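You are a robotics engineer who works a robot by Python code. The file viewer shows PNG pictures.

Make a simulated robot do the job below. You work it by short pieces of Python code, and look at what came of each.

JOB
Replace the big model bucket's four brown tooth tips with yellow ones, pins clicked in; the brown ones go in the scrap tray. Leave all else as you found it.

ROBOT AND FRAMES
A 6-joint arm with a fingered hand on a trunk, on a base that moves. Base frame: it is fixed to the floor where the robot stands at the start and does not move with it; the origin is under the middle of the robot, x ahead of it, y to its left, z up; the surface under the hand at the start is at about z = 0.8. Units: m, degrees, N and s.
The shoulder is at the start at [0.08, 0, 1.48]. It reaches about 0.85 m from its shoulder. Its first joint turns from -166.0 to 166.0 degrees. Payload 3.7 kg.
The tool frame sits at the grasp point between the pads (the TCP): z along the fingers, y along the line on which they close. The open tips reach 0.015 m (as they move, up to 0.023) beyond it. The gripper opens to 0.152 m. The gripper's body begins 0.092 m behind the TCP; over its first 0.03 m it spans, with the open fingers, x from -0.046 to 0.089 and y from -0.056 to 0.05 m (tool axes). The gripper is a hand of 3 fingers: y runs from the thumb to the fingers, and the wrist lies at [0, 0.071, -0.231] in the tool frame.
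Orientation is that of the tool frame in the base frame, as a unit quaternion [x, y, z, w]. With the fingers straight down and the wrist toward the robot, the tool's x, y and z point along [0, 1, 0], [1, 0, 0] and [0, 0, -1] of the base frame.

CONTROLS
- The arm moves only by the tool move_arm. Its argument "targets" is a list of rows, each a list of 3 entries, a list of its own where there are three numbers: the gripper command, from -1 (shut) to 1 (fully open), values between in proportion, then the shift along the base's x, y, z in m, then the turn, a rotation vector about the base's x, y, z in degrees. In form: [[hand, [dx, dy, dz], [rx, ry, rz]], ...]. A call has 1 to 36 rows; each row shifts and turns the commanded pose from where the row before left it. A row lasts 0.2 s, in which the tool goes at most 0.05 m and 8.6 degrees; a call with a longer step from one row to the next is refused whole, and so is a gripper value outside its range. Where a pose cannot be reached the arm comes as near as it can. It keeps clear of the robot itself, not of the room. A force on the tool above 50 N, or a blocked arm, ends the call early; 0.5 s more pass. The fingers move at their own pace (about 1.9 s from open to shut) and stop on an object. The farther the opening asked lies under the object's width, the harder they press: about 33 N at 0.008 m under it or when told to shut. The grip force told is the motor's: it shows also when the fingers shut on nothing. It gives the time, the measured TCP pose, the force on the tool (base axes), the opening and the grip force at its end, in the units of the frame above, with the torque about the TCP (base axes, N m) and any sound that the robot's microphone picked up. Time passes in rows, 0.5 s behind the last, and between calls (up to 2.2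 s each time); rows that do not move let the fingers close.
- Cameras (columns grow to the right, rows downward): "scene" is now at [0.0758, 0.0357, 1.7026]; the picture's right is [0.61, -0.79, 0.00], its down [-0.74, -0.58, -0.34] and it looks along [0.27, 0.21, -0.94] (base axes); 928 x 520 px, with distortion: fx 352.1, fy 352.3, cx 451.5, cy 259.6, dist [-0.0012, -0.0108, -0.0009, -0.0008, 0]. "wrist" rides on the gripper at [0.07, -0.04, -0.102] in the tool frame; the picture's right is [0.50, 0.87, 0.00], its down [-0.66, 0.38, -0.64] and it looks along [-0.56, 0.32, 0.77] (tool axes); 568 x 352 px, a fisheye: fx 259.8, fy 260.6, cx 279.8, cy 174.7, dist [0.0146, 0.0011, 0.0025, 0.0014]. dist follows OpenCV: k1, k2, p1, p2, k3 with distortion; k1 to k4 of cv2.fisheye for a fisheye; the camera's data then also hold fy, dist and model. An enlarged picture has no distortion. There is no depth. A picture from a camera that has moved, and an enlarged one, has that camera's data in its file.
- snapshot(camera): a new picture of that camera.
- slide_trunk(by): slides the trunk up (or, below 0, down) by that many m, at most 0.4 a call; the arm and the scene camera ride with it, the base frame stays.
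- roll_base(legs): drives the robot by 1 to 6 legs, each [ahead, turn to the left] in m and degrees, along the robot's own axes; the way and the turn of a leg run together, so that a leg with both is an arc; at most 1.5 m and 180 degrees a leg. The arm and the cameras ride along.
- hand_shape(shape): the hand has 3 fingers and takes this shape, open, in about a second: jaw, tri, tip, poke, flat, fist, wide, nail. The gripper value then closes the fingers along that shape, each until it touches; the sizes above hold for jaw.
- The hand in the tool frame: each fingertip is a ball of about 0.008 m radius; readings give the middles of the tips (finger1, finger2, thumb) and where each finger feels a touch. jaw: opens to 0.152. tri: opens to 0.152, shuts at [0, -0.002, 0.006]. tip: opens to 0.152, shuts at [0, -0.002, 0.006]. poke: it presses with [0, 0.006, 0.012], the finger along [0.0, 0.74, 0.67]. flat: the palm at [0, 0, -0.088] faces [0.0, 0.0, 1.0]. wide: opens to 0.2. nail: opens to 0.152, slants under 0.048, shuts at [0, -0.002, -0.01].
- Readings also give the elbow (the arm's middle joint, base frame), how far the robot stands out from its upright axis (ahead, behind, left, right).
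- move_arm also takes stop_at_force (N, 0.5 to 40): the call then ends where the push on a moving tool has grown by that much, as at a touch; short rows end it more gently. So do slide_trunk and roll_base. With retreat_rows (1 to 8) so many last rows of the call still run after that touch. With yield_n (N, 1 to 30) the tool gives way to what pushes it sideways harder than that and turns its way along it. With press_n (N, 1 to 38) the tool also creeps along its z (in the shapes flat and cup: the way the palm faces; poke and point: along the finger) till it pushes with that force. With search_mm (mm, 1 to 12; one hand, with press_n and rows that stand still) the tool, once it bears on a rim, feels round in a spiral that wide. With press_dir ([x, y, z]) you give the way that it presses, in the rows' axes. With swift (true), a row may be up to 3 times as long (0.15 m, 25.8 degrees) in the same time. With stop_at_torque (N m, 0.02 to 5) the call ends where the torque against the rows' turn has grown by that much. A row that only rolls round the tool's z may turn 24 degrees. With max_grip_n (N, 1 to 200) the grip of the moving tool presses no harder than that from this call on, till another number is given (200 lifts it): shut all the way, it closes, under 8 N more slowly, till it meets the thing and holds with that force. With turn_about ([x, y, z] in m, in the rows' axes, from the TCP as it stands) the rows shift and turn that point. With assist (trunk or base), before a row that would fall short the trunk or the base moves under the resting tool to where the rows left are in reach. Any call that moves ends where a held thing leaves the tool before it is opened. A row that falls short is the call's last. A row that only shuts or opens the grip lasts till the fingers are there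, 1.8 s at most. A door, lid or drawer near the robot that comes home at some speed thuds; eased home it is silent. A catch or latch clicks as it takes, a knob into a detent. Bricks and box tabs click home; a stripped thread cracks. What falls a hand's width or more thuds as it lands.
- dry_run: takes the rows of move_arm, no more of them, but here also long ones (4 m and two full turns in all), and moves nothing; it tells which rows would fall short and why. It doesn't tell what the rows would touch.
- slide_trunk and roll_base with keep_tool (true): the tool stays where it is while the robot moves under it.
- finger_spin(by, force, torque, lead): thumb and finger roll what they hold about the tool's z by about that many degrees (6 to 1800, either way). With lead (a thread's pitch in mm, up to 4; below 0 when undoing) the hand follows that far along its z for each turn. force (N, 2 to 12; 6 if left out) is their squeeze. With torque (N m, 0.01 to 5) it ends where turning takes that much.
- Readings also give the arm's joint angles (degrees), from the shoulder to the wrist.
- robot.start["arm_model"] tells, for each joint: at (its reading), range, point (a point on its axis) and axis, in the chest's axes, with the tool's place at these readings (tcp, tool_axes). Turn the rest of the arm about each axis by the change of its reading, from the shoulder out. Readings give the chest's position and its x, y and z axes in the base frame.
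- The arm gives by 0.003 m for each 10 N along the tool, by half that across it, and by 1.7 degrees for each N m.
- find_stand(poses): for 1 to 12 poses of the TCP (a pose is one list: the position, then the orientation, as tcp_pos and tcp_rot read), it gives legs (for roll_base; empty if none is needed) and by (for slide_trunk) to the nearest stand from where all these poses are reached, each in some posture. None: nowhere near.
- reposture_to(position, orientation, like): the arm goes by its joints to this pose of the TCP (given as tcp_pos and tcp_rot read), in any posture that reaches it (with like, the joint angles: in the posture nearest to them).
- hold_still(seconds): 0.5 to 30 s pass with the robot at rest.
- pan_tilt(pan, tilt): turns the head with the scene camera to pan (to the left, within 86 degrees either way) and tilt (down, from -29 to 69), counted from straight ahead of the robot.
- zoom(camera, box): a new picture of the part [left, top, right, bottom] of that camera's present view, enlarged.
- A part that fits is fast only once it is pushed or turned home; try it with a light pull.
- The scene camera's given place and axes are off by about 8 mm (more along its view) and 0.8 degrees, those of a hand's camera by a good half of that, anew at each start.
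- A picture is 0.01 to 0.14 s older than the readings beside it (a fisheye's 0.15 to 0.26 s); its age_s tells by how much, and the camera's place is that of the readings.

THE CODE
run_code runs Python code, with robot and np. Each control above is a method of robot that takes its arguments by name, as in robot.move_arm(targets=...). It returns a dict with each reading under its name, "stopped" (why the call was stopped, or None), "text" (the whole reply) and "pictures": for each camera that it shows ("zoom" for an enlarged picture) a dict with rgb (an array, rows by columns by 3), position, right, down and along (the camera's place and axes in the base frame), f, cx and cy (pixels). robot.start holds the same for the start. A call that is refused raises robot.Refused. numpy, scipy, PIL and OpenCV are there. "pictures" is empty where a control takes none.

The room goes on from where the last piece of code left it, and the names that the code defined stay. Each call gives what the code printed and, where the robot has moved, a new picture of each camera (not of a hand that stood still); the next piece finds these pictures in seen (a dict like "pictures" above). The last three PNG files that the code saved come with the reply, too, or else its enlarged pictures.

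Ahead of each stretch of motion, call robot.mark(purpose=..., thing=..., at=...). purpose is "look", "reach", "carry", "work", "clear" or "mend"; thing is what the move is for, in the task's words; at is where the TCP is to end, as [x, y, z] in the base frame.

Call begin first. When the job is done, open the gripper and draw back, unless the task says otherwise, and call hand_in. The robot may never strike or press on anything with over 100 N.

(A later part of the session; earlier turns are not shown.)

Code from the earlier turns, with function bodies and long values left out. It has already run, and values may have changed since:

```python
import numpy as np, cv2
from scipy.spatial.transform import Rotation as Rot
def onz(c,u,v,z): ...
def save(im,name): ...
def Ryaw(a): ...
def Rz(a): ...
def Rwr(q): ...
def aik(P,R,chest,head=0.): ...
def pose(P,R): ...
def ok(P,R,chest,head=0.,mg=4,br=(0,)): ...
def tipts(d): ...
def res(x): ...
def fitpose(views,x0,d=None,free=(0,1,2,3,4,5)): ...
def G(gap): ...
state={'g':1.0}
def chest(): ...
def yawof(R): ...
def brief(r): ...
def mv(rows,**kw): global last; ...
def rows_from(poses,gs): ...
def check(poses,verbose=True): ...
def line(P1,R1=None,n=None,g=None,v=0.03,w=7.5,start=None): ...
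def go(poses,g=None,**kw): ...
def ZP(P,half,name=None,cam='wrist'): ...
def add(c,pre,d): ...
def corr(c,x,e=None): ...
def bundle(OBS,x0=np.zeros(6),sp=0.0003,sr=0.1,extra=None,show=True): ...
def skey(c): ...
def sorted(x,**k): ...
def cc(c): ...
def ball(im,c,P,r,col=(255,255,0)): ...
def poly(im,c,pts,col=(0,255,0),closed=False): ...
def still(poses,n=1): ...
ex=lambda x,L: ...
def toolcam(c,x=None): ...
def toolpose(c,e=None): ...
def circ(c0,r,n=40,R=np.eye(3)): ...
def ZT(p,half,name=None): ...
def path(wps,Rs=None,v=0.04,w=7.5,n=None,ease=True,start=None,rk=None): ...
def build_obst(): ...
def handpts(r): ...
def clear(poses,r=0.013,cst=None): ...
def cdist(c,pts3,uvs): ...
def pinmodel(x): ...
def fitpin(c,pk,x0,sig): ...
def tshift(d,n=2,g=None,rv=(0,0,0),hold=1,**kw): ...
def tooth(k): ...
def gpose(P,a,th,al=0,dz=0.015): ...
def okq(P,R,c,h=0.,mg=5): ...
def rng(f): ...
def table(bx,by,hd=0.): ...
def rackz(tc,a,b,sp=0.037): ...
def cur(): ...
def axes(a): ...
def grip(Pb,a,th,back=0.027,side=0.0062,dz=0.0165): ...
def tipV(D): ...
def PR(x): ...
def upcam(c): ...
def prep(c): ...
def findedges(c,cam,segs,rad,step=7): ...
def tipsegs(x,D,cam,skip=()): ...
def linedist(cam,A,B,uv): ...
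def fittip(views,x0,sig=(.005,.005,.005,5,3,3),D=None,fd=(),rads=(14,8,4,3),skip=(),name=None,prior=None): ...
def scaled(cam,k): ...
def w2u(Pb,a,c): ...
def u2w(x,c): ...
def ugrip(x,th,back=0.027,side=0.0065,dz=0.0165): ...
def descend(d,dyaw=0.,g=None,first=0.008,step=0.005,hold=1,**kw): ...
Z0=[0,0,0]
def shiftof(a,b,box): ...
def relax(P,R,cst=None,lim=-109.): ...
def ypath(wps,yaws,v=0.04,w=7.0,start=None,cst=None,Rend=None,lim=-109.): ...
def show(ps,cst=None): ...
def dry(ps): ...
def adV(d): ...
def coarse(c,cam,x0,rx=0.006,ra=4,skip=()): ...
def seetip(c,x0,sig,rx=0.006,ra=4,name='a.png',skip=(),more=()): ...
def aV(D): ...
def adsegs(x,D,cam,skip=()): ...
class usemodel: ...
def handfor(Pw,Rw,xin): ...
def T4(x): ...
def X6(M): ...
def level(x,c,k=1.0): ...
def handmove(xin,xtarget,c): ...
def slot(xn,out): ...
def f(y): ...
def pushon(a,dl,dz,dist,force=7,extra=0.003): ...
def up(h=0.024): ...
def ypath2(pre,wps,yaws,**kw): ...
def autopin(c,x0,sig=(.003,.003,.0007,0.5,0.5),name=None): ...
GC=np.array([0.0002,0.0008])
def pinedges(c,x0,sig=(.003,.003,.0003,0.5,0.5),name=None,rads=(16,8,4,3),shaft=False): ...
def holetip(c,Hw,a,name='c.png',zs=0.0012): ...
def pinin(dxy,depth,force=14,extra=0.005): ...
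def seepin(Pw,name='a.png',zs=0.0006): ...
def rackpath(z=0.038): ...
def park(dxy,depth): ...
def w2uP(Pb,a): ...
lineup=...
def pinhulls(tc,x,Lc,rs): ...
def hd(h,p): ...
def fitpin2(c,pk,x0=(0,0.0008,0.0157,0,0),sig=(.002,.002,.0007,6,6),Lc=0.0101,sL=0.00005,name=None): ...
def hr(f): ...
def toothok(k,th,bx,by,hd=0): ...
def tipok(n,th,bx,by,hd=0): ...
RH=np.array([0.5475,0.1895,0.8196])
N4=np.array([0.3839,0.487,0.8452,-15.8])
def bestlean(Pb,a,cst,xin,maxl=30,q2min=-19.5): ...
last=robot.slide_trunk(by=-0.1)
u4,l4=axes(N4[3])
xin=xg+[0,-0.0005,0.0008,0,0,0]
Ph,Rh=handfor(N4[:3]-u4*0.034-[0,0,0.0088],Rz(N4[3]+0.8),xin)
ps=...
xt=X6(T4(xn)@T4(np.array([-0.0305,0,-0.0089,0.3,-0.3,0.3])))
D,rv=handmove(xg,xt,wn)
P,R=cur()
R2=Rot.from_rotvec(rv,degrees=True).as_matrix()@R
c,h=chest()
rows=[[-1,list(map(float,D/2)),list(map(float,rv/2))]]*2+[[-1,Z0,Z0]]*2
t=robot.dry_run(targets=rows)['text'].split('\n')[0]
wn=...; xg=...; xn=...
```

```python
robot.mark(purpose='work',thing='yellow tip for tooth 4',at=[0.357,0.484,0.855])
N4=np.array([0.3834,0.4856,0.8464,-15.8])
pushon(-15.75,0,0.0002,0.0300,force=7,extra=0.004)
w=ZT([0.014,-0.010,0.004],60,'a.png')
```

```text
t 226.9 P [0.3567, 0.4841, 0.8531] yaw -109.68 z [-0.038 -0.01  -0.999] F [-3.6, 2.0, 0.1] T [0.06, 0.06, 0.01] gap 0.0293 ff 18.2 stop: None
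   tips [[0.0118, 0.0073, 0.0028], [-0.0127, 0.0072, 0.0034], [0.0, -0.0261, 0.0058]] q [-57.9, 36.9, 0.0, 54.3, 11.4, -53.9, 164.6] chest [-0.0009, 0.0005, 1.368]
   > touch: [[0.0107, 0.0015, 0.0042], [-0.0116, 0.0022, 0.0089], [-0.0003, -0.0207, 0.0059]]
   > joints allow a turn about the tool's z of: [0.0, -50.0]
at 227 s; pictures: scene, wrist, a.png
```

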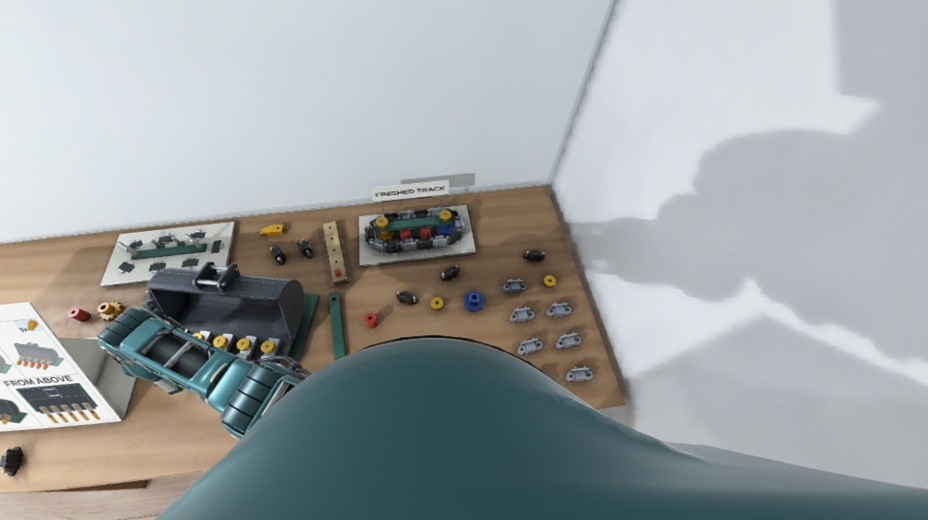

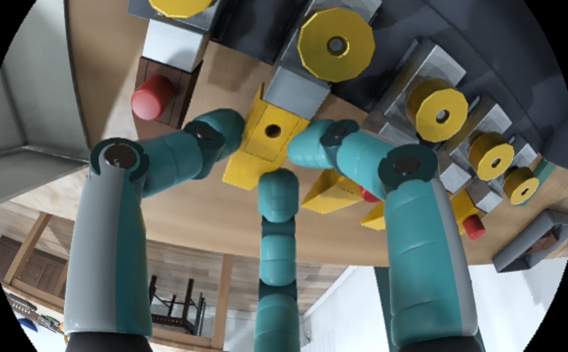

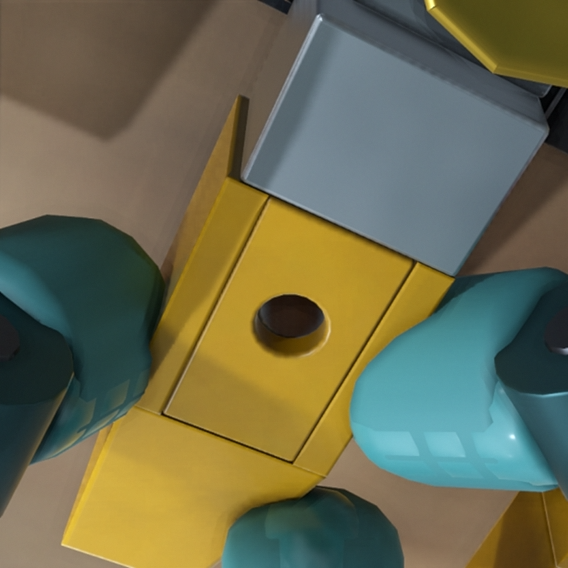

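```python
robot.mark(purpose='clear',thing='yellow tip for tooth 4',at=[0.357,0.484,0.88])
mv([[G(0.036),Z0,Z0],[G(0.045),Z0,Z0],[G(0.046),list(map(float,-u4*0.003)),Z0]],max_grip_n=200)
w=ZT([0.014,-0.010,0.004],60,'b.png')
Rr=Ryaw(-105.5); hov=RH+[0,0,0.037]-Rr@np.r_[GC,0]
ps=ypath2(up(0.026),[[0.345,0.42,0.912],[0.34,0.30,0.922],[0.41,0.195,0.927],[0.51,0.18,0.905],hov],[-109.7,-106]+[-105.5]*4)
check(ps); clear(ps[3:],0.025)
if dry(ps):
    ps=still(ps,3); n=len(ps)-1
    robot.mark(purpose='reach',thing='pin of tooth 4',at=[float(v) for v in hov-[0,0,0.02]])
    go(ps,[G(0.046)]*4+[G(0.028)]*(n-4))
    x=seepin(RH,zs=0.0008)
```

```text
t 229.1 P [0.3569, 0.4844, 0.8529] yaw -109.68 z [-0.038 -0.01  -0.999] F [-0.9, 0.7, 0.5] T [-0.01, -0.01, -0.01] gap 0.0464 ff 0.2 stop: None
   tips [[0.0268, 0.0162, 0.005], [-0.0272, 0.0148, 0.0062], [-0.0003, -0.0324, 0.0063]] q [-58.0, 36.9, 0.0, 54.2, 11.2, -53.8, 164.7] chest [-0.0011, 0.0007, 1.3682]
   > joints allow a turn about the tool's z of: [0.0, -50.0]
q min [-58.   8.  54.  10. -96. 119.] max [-15.  37. 117.  35. -54. 166.] max step [ 7.  5. 12.  4.  7.  5.] margin 5.7
clearance (np.float64(0.0229), 9, 32, array([0.439, 0.247, 0.973]), array([0.44 , 0.275, 0.949]))
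dry: every row is in reach
t 233.1 P [0.5492, 0.1896, 0.8552] yaw -105.63 z [ 0.003  0.004 -1.   ] F [-0.7, -0.1, -0.5] T [-0.02, 0.0, -0.01] gap 0.0263 ff 0.0 stop: None
   tips [[0.0198, 0.0114, 0.007], [-0.0193, 0.0114, 0.0056], [-0.0006, -0.0213, 0.006]] q [-15.0, 30.1, 0.0, 66.7, 34.8, -76.2, 118.4] chest [-0.0011, 0.0006, 1.3682]
   > mean force: [0.51, -0.24, -0.01]
   > joints allow a turn about the tool's z of: [40.0, -60.0]
pin base mm [ 0.1  -0.22 36.77] tilt [-0.03 -0.03] n 194 rms 1.36
pin base mm [-0.3  -0.   37.63] tilt [-0.18 -0.14] end [-0.33  0.03 48.53] n 128 rms 0.39
expected [-0.0982  0.3004 36.6659]
at 233 s; pictures: scene, wrist, b.png, a.png
```

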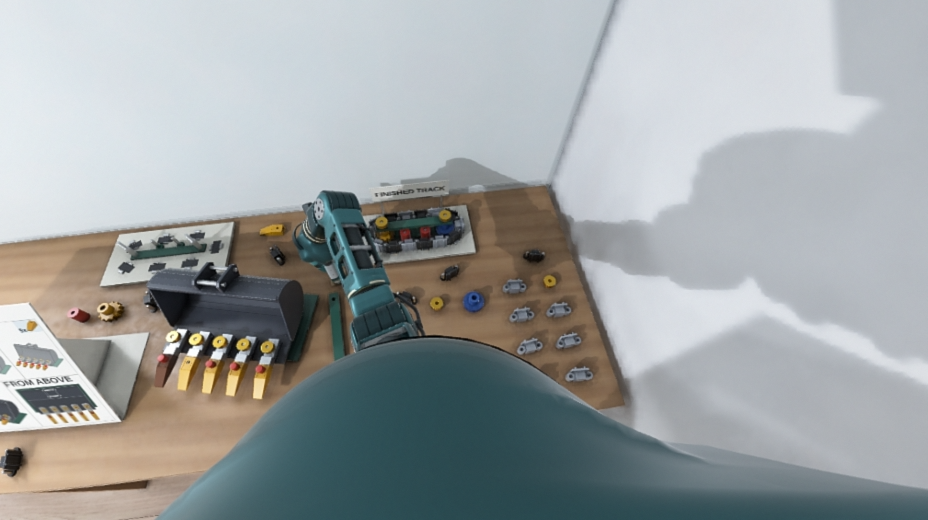

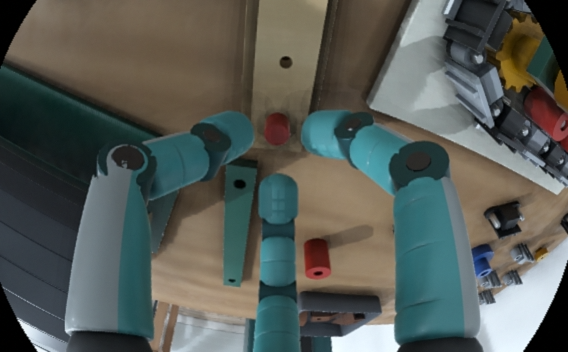

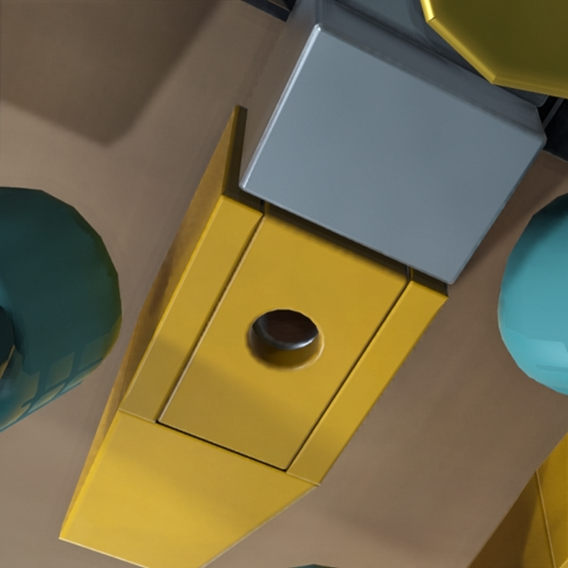

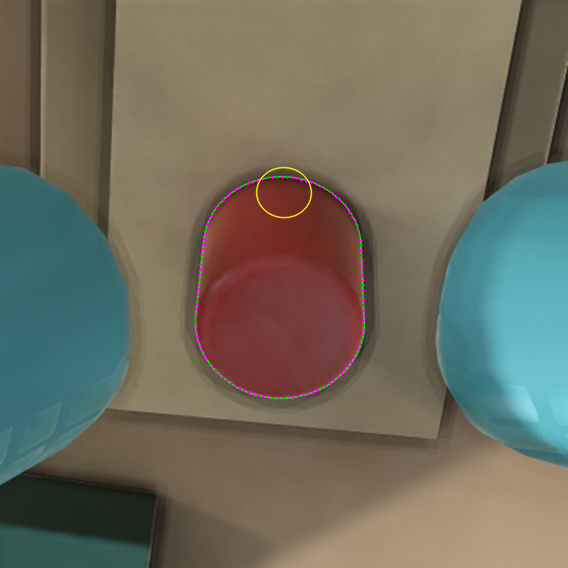

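```python
descend([x[0]-GC[0]+0.0001,x[1]-GC[1],x[2]-0.0180],g=G(0.025),stop_at_force=3,hold=2)
w=ZT([0,0.0008,0.010],42)
x0=autopin(w,[0.0002,0.0008,0.0178,0,0],sig=(.003,.003,.001,0.3,0.3))
x,e=pinedges(w,x0,sig=(.003,.003,.0015,0.4,0.4),name='a.png'); print(cur())
```

```text
t 234.6 P [0.5492, 0.1916, 0.837] yaw -105.63 z [ 0.003  0.004 -1.   ] F [-0.1, -0.5, -0.2] T [-0.01, 0.0, 0.03] gap 0.0242 ff 0.1 stop: None
   tips [[0.0178, 0.0095, 0.0054], [-0.0182, 0.0097, 0.0054], [-0.0005, -0.0215, 0.0059]] q [-15.2, 30.3, 0.0, 62.1, 35.5, -72.5, 115.9] chest [-0.0011, 0.0006, 1.3683]
   > mean force: [0.11, 0.32, -0.15]
   > joints allow a turn about the tool's z of: [40.0, -50.0]
pin base mm [-0.75  2.19 20.05] tilt [-0.02 -0.09] n 230 rms 2.41
pin base mm [ 0.38  1.58 18.53] tilt [-0.2  -0.06] end [ 0.37  1.62 29.43] n 146 rms 0.50
(array([0.5471, 0.1919, 0.8372]), array([[ 0.9625, -0.2712,  0.0039],
       [-0.2712, -0.9625,  0.0036],
       [ 0.0028, -0.0045, -1.    ]]))
at 235 s; pictures: scene, wrist, a.png
```

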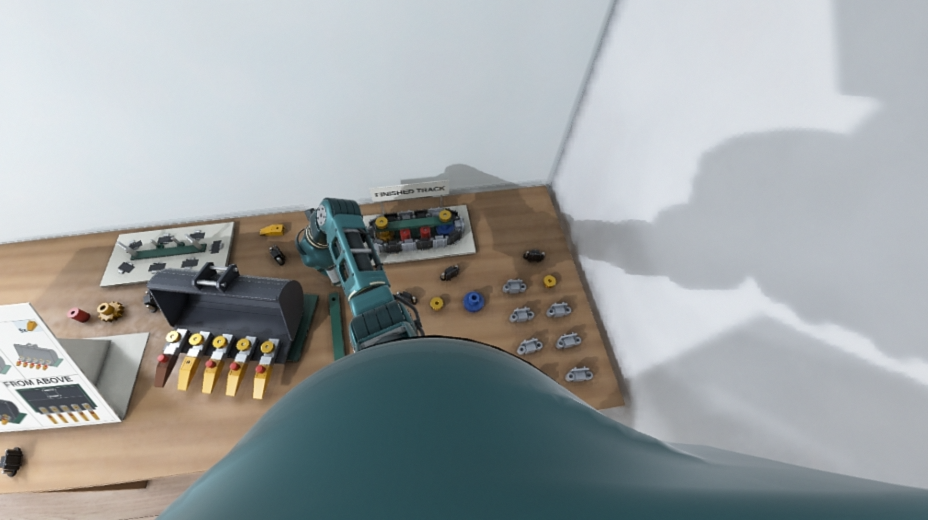

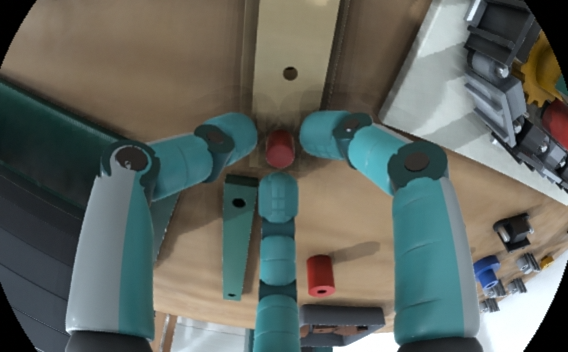

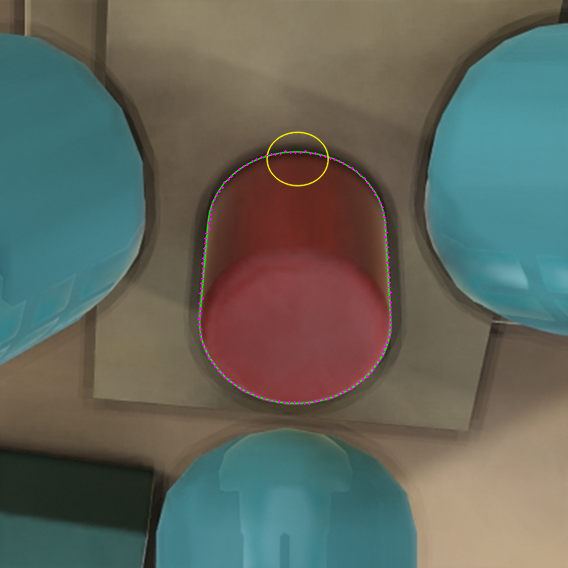

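```python
P,R=cur(); D=R@np.array([0.0002,0.0008,0.0010])
mv([[G(0.020),list(map(float,D)),Z0],[G(0.016),Z0,Z0],[G(0.012),Z0,Z0],[G(0.0085),Z0,Z0],[G(0.0085),Z0,Z0]],max_grip_n=21)
w=ZT([0,0.0003,0.016],48,'a.png')
```

```text
t 236.3 P [0.5478, 0.1905, 0.8357] yaw -105.63 z [ 0.003  0.004 -1.   ] F [0.1, -0.4, 0.2] T [0.03, -0.01, 0.01] gap 0.0192 ff 20.8 stop: None
   tips [[0.0096, 0.0061, 0.0031], [-0.0094, 0.0053, 0.0032], [-0.0002, -0.0136, 0.0037]] q [-15.1, 30.3, 0.0, 62.0, 35.5, -72.4, 115.7] chest [-0.001, 0.0005, 1.3683]
   > mean force: [-0.23, -0.15, -0.14]
   > touch: [[0.0048, 0.0011, 0.0033], [-0.0058, 0.0027, 0.0033], [0.0003, -0.009, 0.0044]]
   > joints allow a turn about the tool's z of: [40.0, -50.0]
at 236 s; pictures: scene, wrist, a.png
```

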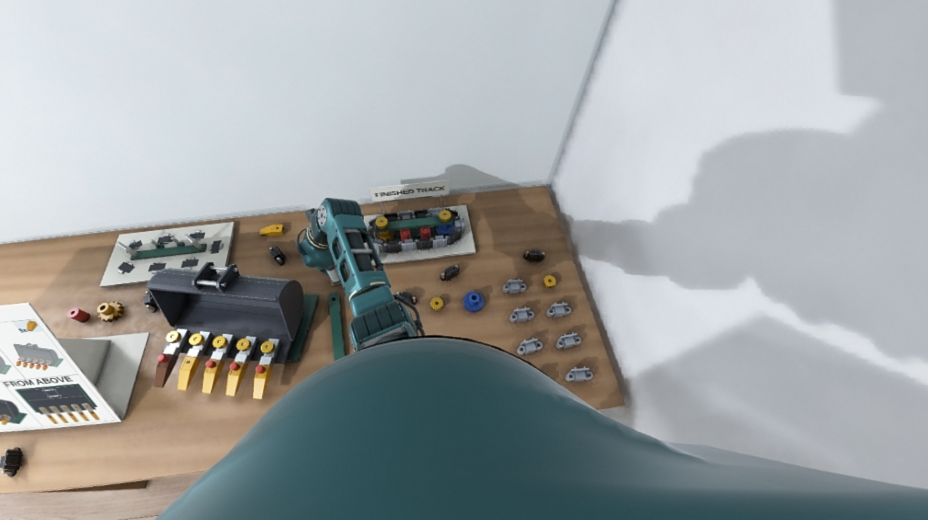

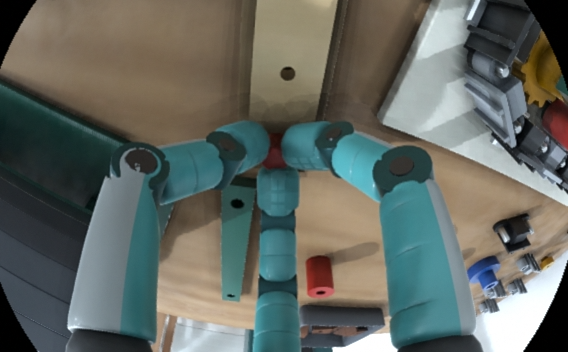

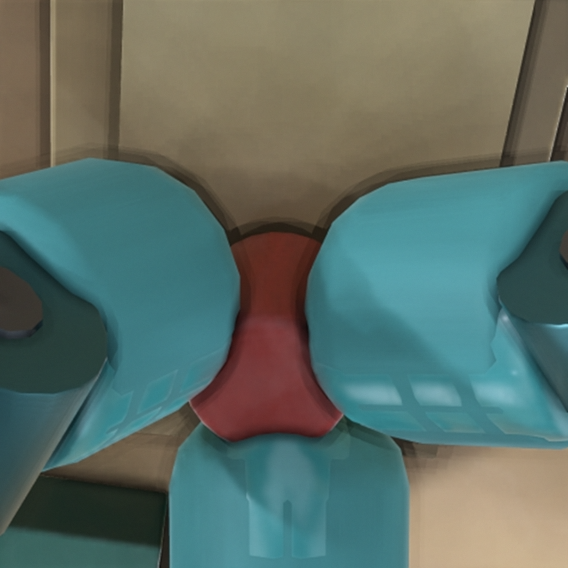

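```python
H4=N4[:3]-u4*0.0121+[0,0,0.009]; print(H4)
Rr=Ryaw(-104.5); hov=H4+[0,0,0.037]-Rr@np.array([-0.0004,0.0,0])
robot.mark(purpose='carry',thing='pin of tooth 4',at=[float(v) for v in hov-[0,0,0.022]])
P,R=cur(); pre=[(P,R),(P+[0,0,0.004],R),(P+[0,0,0.011],R),(P+[0,0,0.022],R)]
ps=ypath2(pre,[[0.51,0.18,0.905],[0.41,0.195,0.927],[0.345,0.30,0.922],[0.355,0.42,0.917],hov+[0,-0.006,0.008],hov],[-105.5]*5+[-104.7,-104.5])
check(ps); clear(ps[4:],0.013)
if dry(ps):
    go(still(ps,3))
    w=ZT([0,0.0003,0.03],48,'a.png')
    w2=ZT([0,0.0008,0.04],75)
    h,xt=holetip(w2,H4,-15.8,name='c.png'); print(u2w(xt,w2),cur())
```

```text
[0.3718 0.4889 0.8554]
q min [-57.   8.  60.  13. -96. 116.] max [-15.  38. 117.  35. -60. 160.] max step [ 7.  6. 11.  4.  6.  5.] margin 11.7
clearance (np.float64(0.0264), 9, 36, array([0.429, 0.365, 1.028]), array([0.464, 0.372, 0.992]))
dry: every row is in reach
t 241.0 P [0.3744, 0.4905, 0.8904] yaw -104.25 z [-0.002 -0.004 -1.   ] F [0.1, -0.7, 0.3] T [-0.01, -0.01, 0.01] gap 0.0192 ff 21.4 stop: None
   tips [[0.0094, 0.0045, 0.0026], [-0.0094, 0.0053, 0.0032], [-0.0002, -0.0136, 0.0037]] q [-56.6, 38.8, 0.0, 58.6, 14.0, -60.0, 158.1] chest [-0.0011, 0.0006, 1.3683]
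   > mean force: [0.16, 0.2, -0.44]
   > touch: [[0.0056, 0.0023, 0.0025], [-0.005, 0.002, 0.0032], [0.0007, -0.009, 0.0039]]
   > joints allow a turn about the tool's z of: [10.0, -50.0]
tip mm [ 11.38  -0.86 -54.65] yaw,pitch,roll [-2.08 -1.71  0.18] sd [0.39 0.17 0.75] [0.37 0.58 0.32] n 87 rms 0.33 {}
hole (tool) mm [-0.85  0.47 36.84]
[  0.3835   0.4868   0.8377 -16.4636  -1.6323  -0.119 ] (array([0.3728, 0.4908, 0.8918]), array([[ 0.9686, -0.2485, -0.0027],
       [-0.2485, -0.9686, -0.0047],
       [-0.0015,  0.0052, -1.    ]]))
at 241 s; pictures: scene, wrist, a.png, c.png
```

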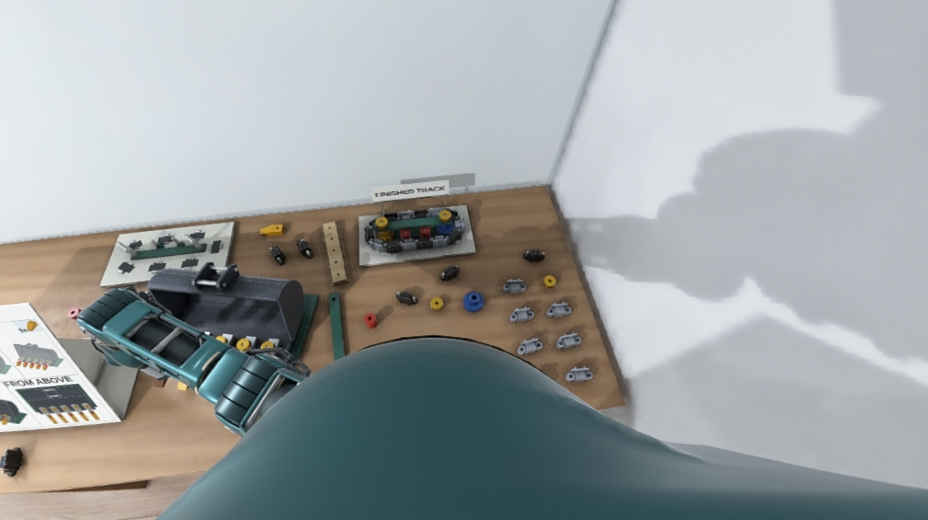

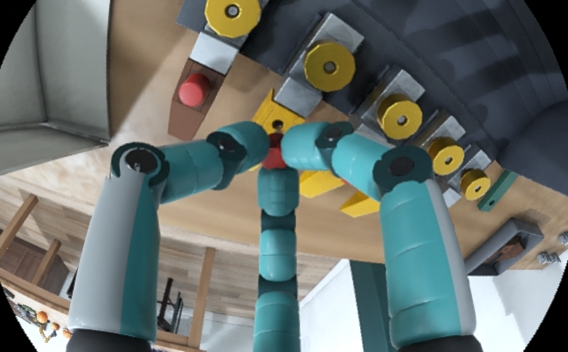

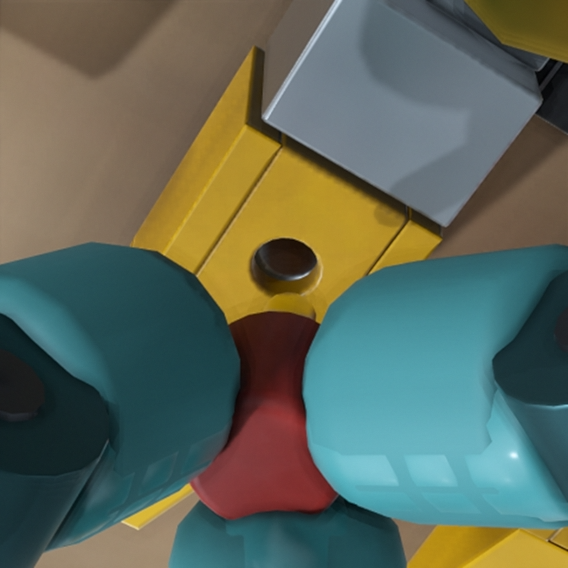

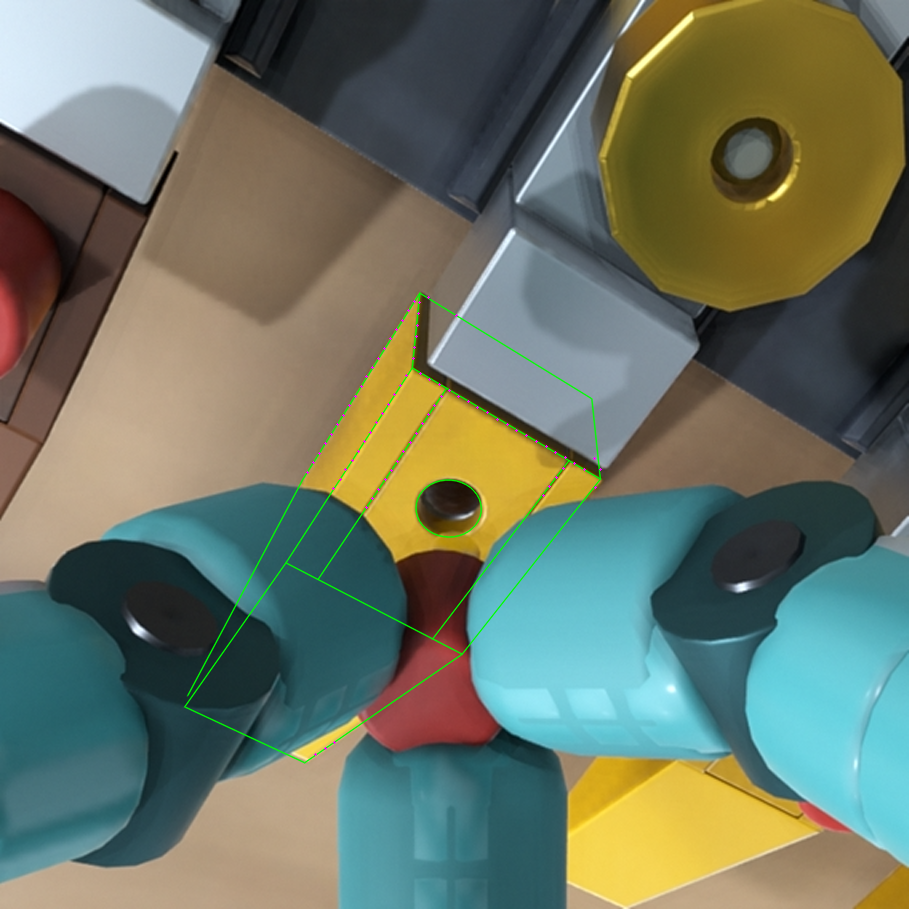

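```python
I=w['rgb'][220:540,170:400].astype(np.float32); I=cv2.resize(I,None,fx=3,fy=3,interpolation=cv2.INTER_CUBIC)
I=np.clip((I/255)**0.7*255*1.1,0,255).astype(np.uint8)
for u in range(180,400,20): cv2.putText(I,str(u),((u-170)*3-12,12),0,0.4,(255,255,255),1); cv2.line(I,((u-170)*3+1,14),((u-170)*3+1,22),(255,255,255),1)
for v in range(240,540,20): cv2.putText(I,str(v),(0,(v-220)*3+5),0,0.4,(255,255,255),1); cv2.line(I,(28,(v-220)*3+1),(36,(v-220)*3+1),(255,255,255),1)
save(I,'a.png')
```

```text
code154:2: RuntimeWarning: invalid value encountered in power
  I=np.clip((I/255)**0.7*255*1.1,0,255).astype(np.uint8)
code154:2: RuntimeWarning: invalid value encountered in cast
  I=np.clip((I/255)**0.7*255*1.1,0,255).astype(np.uint8)
at 241 s; pictures: a.png
```

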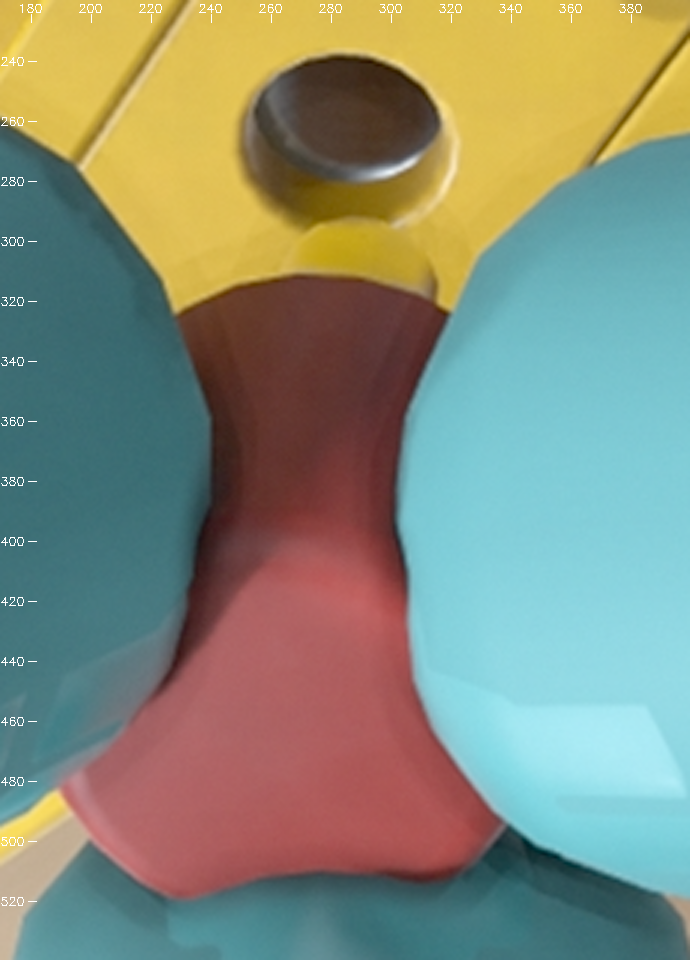

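```python
pk=dict(sh=[(264.3,310.7),(270,299.3),(278.3,293.7),(289,292),(300.7,295),(310,303.3),(315.3,316.7)],bot=[(228.7,324.7),(250,314.7),(276.7,311),(301.7,315.3),(319.7,324.3)],top=[(190.7,482.7),(200,500),(213.3,512),(225,518.3),(326.7,508.7),(338,495)])
y,e,a=fitpin2(w,pk,name='a.png')
tc=toolcam(w)
for z in (0.036,0.0368,0.0375): print(onz(tc,286.3,267.3,z)*1000)
```

```text
base [-0.55  0.23 15.99] tilt [-3.68  2.74] +- [0.37 0.58] Lc,r [10.1   2.63] end [-0.07  0.87 26.06] rms 0.50
[-0.1348  0.5155 36.    ]
[-0.53    0.7323 36.8   ]
[-0.8759  0.922  37.5   ]
at 241 s; pictures: a.png
```

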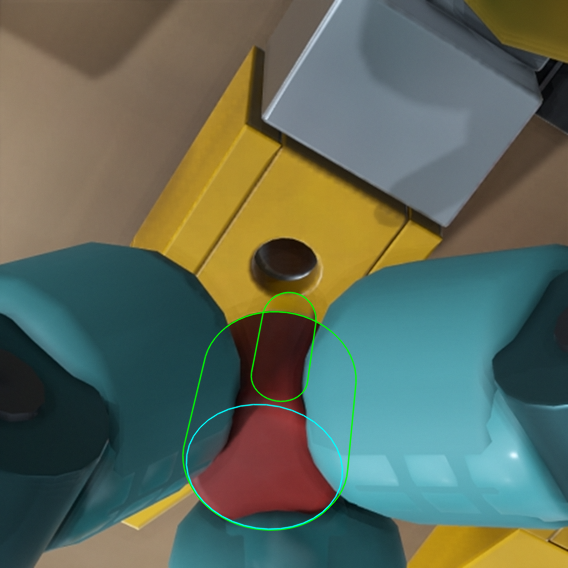

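```python
P,R=cur(); aw=R@a; ax=np.cross(aw,[0,0,-1]); rv=ax/np.linalg.norm(ax)*np.degrees(np.arcsin(np.linalg.norm(ax)))*0.85
Rm=Rot.from_rotvec(rv,degrees=True).as_matrix()
hw=R@np.array([-0.0002,0.00065,0.0366]); tgt=hw+[0,0,0.0052]     # ball centre 5.2 mm above the hole
D=tgt-Rm@(R@e); print(rv,D*1000)
g=state['g']; rows=[[g,list(map(float,D/2)),list(map(float,rv/2))]]*2+[[g,Z0,Z0]]*2
mv(rows)
w=ZT([0,0.0003,0.026],40,'a.png')
```

```text
[3.832  1.3527 0.    ] [ 0.5174 -1.5422 -5.355 ]
t 242.3 P [0.3761, 0.4879, 0.8866] yaw -104.42 z [-0.025  0.06  -0.998] F [-0.4, 0.7, -0.6] T [-0.01, -0.01, 0.01] gap 0.0192 ff 21.0 stop: None
   tips [[0.0094, 0.0045, 0.0026], [-0.0094, 0.0053, 0.0032], [-0.0002, -0.0136, 0.0037]] q [-55.0, 36.3, 0.0, 61.2, 18.4, -58.2, 156.0] chest [-0.001, 0.0006, 1.3682]
   > mean force: [0.29, 0.14, 0.24]
   > touch: [[0.005, 0.0023, 0.0033], [-0.0048, 0.0024, 0.0037], [0.0003, -0.0088, 0.0042]]
   > joints allow a turn about the tool's z of: [10.0, -60.0]
at 242 s; pictures: scene, wrist, a.png
```

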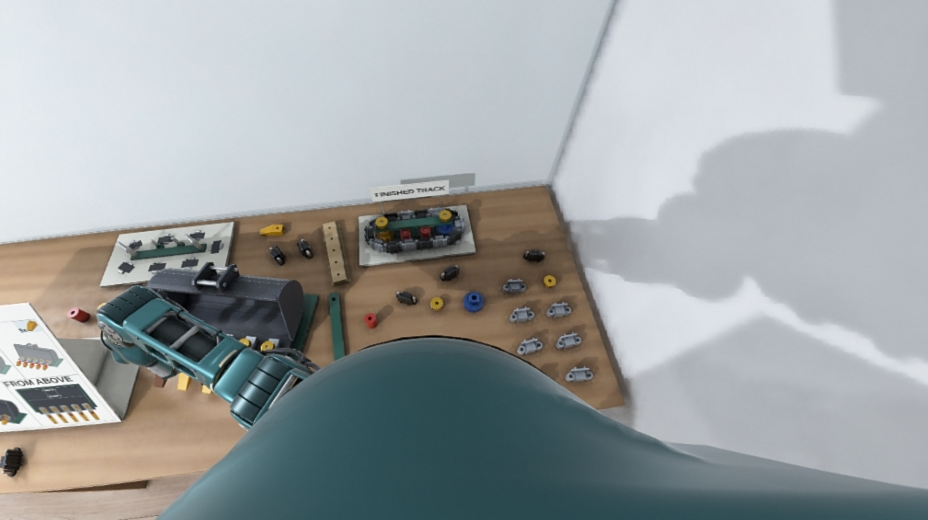

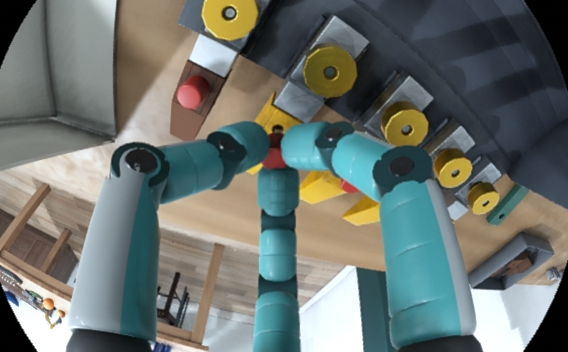

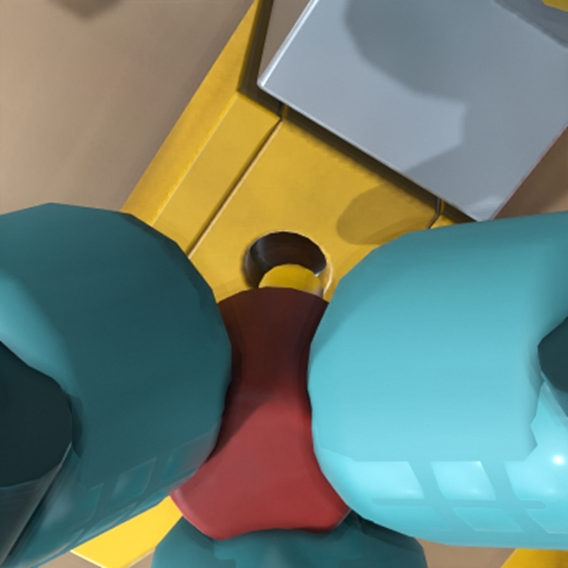

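```python
tc=toolcam(w); hh=onz(tc,288,267.5,0.0314); P,R=cur(); off=R@(hh-e); print(hh*1000,off*1000)
Dw=off*[1,1,0]+u4*0.0003; dxy=(R.T@Dw)[:2]; print(dxy*1000)
robot.mark(purpose='work',thing='pin of tooth 4',at=[0.374,0.488,0.869])
pinin(dxy,0.0155,force=15,extra=0.0115)
w4=ZT([0,0.0003,0.016],48,'a.png')
```

```text
[-0.6006  0.8775 31.4   ] [-0.6362  0.4541 -5.3129]
[-0.4285 -0.2736]
t 245.8 P [0.3737, 0.4876, 0.8677] yaw -104.31 z [-0.02   0.067 -0.998] F [-2.2, 0.3, 2.9] T [-0.04, 0.01, -0.01] gap 0.0195 ff 20.2 stop: stopped in row 14: the force on the tool changed by as much as was asked; the commanded pose now lies on the row's line, as far along as the tool got
   tips [[0.0094, 0.0045, 0.0026], [-0.0094, 0.0053, 0.0032], [-0.0002, -0.0136, 0.0037]] q [-55.1, 36.3, 0.0, 57.1, 19.4, -53.9, 154.3] chest [-0.0016, -0.0013, 1.3671]
   > touch: [[0.0038, 0.0016, 0.0025], [-0.0054, 0.0015, 0.0027], [-0.0005, -0.0083, 0.0026]]
   > joints allow a turn about the tool's z of: [10.0, -50.0]
   > heard: snap
   > stopped in row 14: the force on the tool changed by as much as was asked; the commanded pose now lies on the row's line, as far along as the tool got
at 246 s; pictures: scene, wrist, a.png
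```

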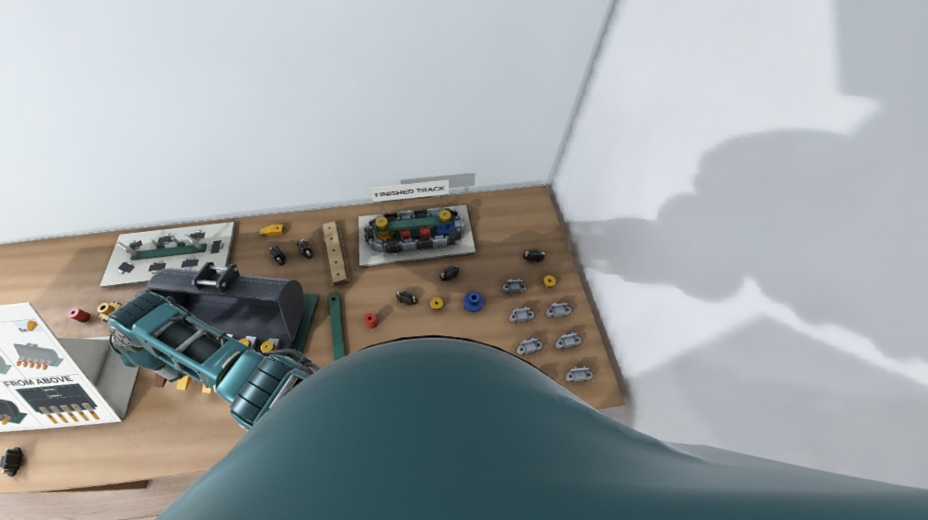

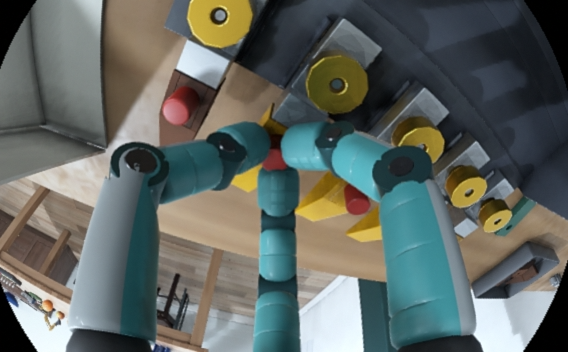

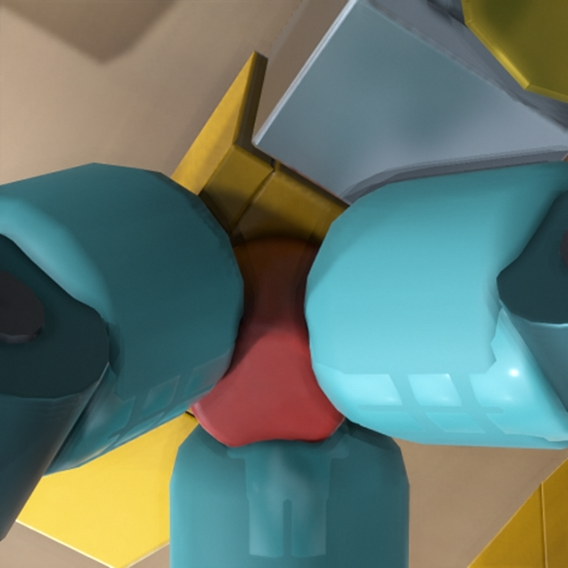

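```python
g=state['g']
r=mv([[g,[0,0,0.001],Z0]]*4+[[g,Z0,Z0]]*3,stop_at_force=8)
w4=ZT([0,0.0003,0.016],48,'a.png')
```

```text
t 247.7 P [0.374, 0.4874, 0.8681] yaw -104.43 z [-0.024  0.065 -0.998] F [-2.6, 0.2, -2.0] T [0.0, 0.01, 0.0] gap 0.0195 ff 21.2 stop: None
   tips [[0.0094, 0.0045, 0.0026], [-0.0094, 0.0053, 0.0032], [-0.0002, -0.0136, 0.0037]] q [-55.0, 36.1, 0.0, 57.7, 19.3, -54.3, 154.4] chest [-0.0001, 0.0001, 1.368]
   > mean force: [-2.08, 0.23, -1.77]
   > touch: [[0.005, 0.0015, 0.003], [-0.0046, 0.0015, 0.0031], [-0.0005, -0.0091, 0.0021]]
   > joints allow a turn about the tool's z of: [10.0, -50.0]
at 248 s; pictures: scene, wrist, a.png
```

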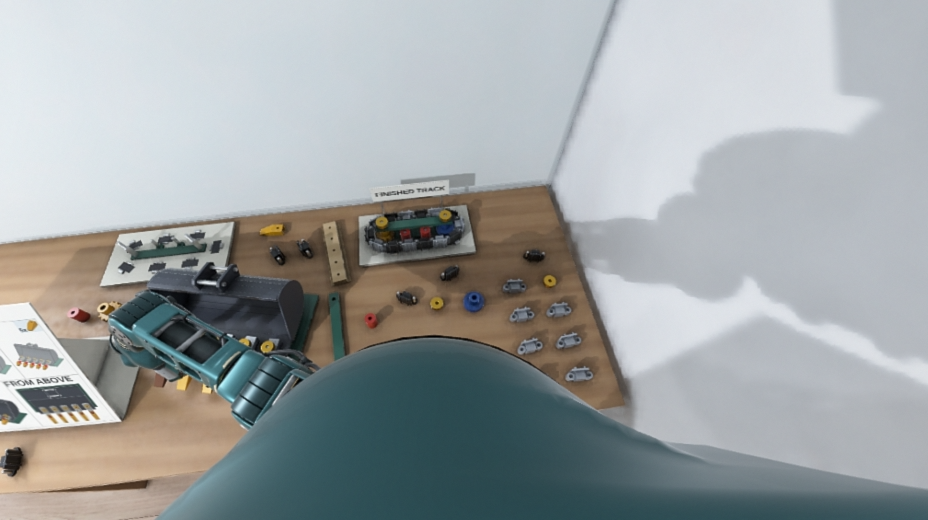

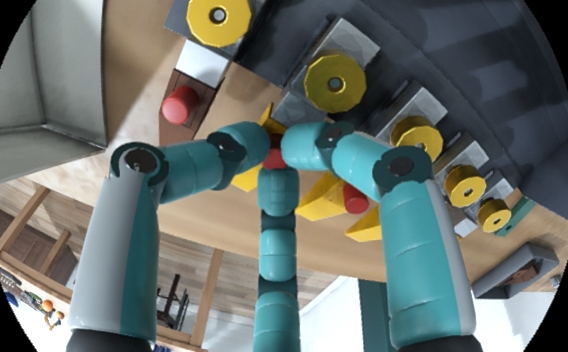

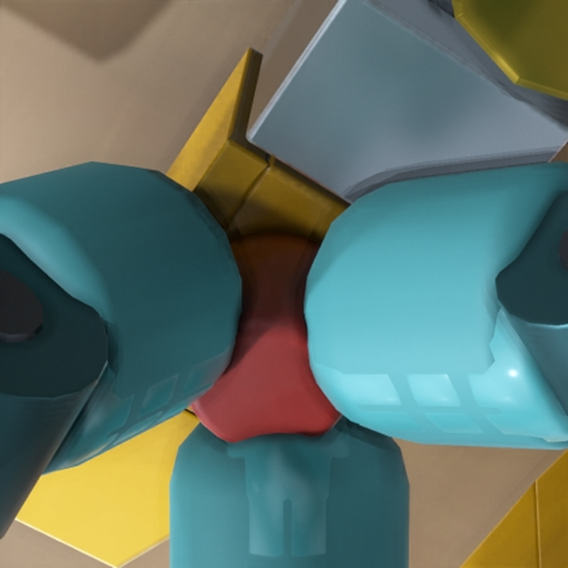

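```python
r=mv([[g,[-0.0005,0,0.001],Z0]]*2+[[g,Z0,Z0]]*3,stop_at_force=5)
w4=ZT([0,0.0003,0.016],48,'a.png')
```

```text
t 249.2 P [0.3748, 0.4878, 0.8701] yaw -104.43 z [-0.024  0.065 -0.998] F [-1.5, -1.3, -6.4] T [-0.02, 0.03, 0.0] gap 0.0191 ff 21.3 stop: None
   tips [[0.0106, 0.006, 0.0027], [-0.0094, 0.0053, 0.0032], [-0.0002, -0.0136, 0.0037]] q [-55.1, 36.0, 0.0, 58.2, 19.2, -54.7, 154.7] chest [0.0001, 0.0015, 1.3672]
   > mean force: [-1.02, -0.13, -6.17]
   > touch: [[0.0055, 0.0021, 0.0045], [-0.0048, 0.002, 0.0033], [-0.0005, -0.0094, 0.0032]]
   > joints allow a turn about the tool's z of: [10.0, -50.0]
at 249 s; pictures: scene, wrist, a.png
```

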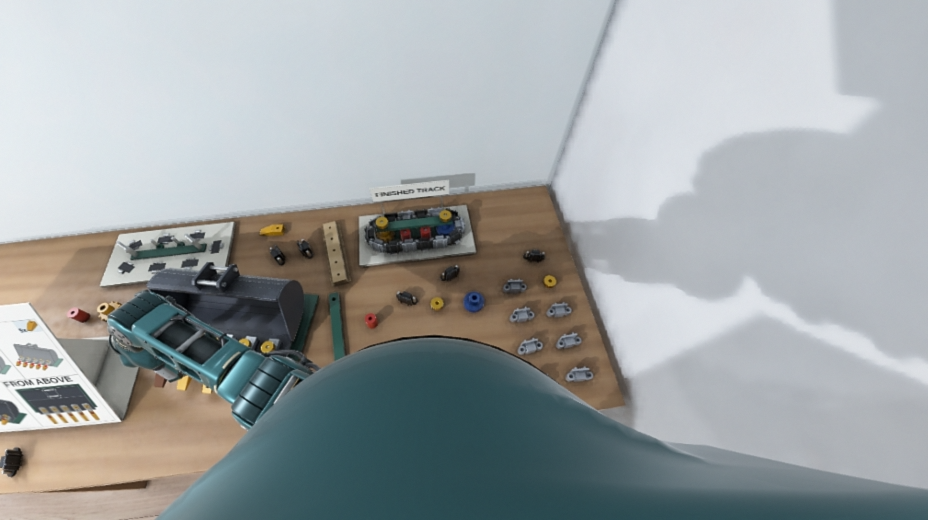

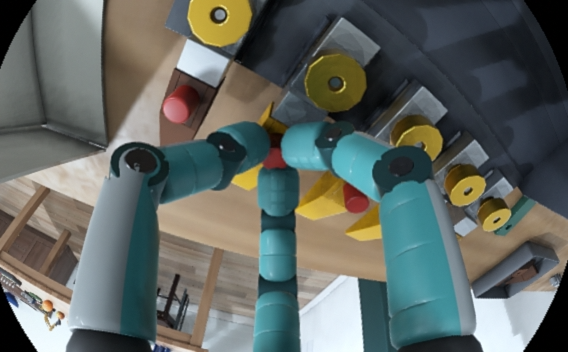

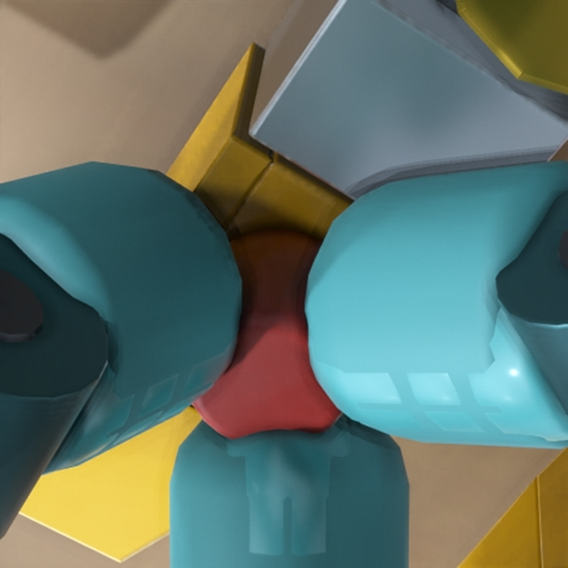

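```python
robot.mark(purpose='clear',thing='pin of tooth 4',at=[0.32,0.44,0.94])
P,R=cur(); P=P+[0,0,0.003]
ps=[(P,R)]*2+path([P+[0,0,0.022],[0.35,0.47,0.922],[0.32,0.44,0.94]],Ryaw(-100),v=0.03,start=(P,R))
go(ps,G(0.028),max_grip_n=200)
w=ZP(H4,60,'a.png'); print(last['text'])
```

```text
t 252.9 P [0.3215, 0.4397, 0.9381] yaw -99.87 z [ 0.     0.004 -1.   ] F [0.8, -0.4, 0.8] T [-0.02, 0.02, -0.02] gap 0.0285 ff 0.1 stop: None
   tips [[0.0182, 0.0104, 0.006], [-0.0181, 0.0106, 0.006], [0.0006, -0.0221, 0.0059]] q [-58.1, 26.9, 0.0, 90.5, 14.3, -79.7, 160.3] chest [-0.0001, 0.0003, 1.3666]
   > joints allow a turn about the tool's z of: [10.0, -80.0]
time_s: 252.9
tcp_pos: [0.3215, 0.4397, 0.9381]
tcp_rot: [0.996, -0.086, 0.0, -0.002]
contact_force: [0.8, -0.4, 0.8]
ft_torque: [-0.02, 0.02, -0.02]
finger_gap: 0.0285
finger_force: 0.1
shape: jaw
fingertips: [[0.0182, 0.0104, 0.006], [-0.0181, 0.0106, 0.006], [0.0006, -0.0221, 0.0059]]
joint angles: [-58.1, 26.9, 0.0, 90.5, 14.3, -79.7, 160.3]
elbow: [0.1797, 0.1574, 1.0783]
joints allow a turn about the tool's z of: [10.0, -80.0]
trunk travel left (down, up): [-0.728, 0.112]
robot x, y, heading: [-0.0028, 0.0003, 0.3]
stands out: [0.424, 0.268, 0.508, 0.304]
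chest position: [-0.0001, 0.0003, 1.3666]
chest axes: [[1.0, 0.0, 0.0], [0.0, 1.0, 0.0], [0.0, 0.0, 1.0]]
head pan, tilt: [-10.0, 60.0]
at 253 s; pictures: scene, wrist, a.png
```

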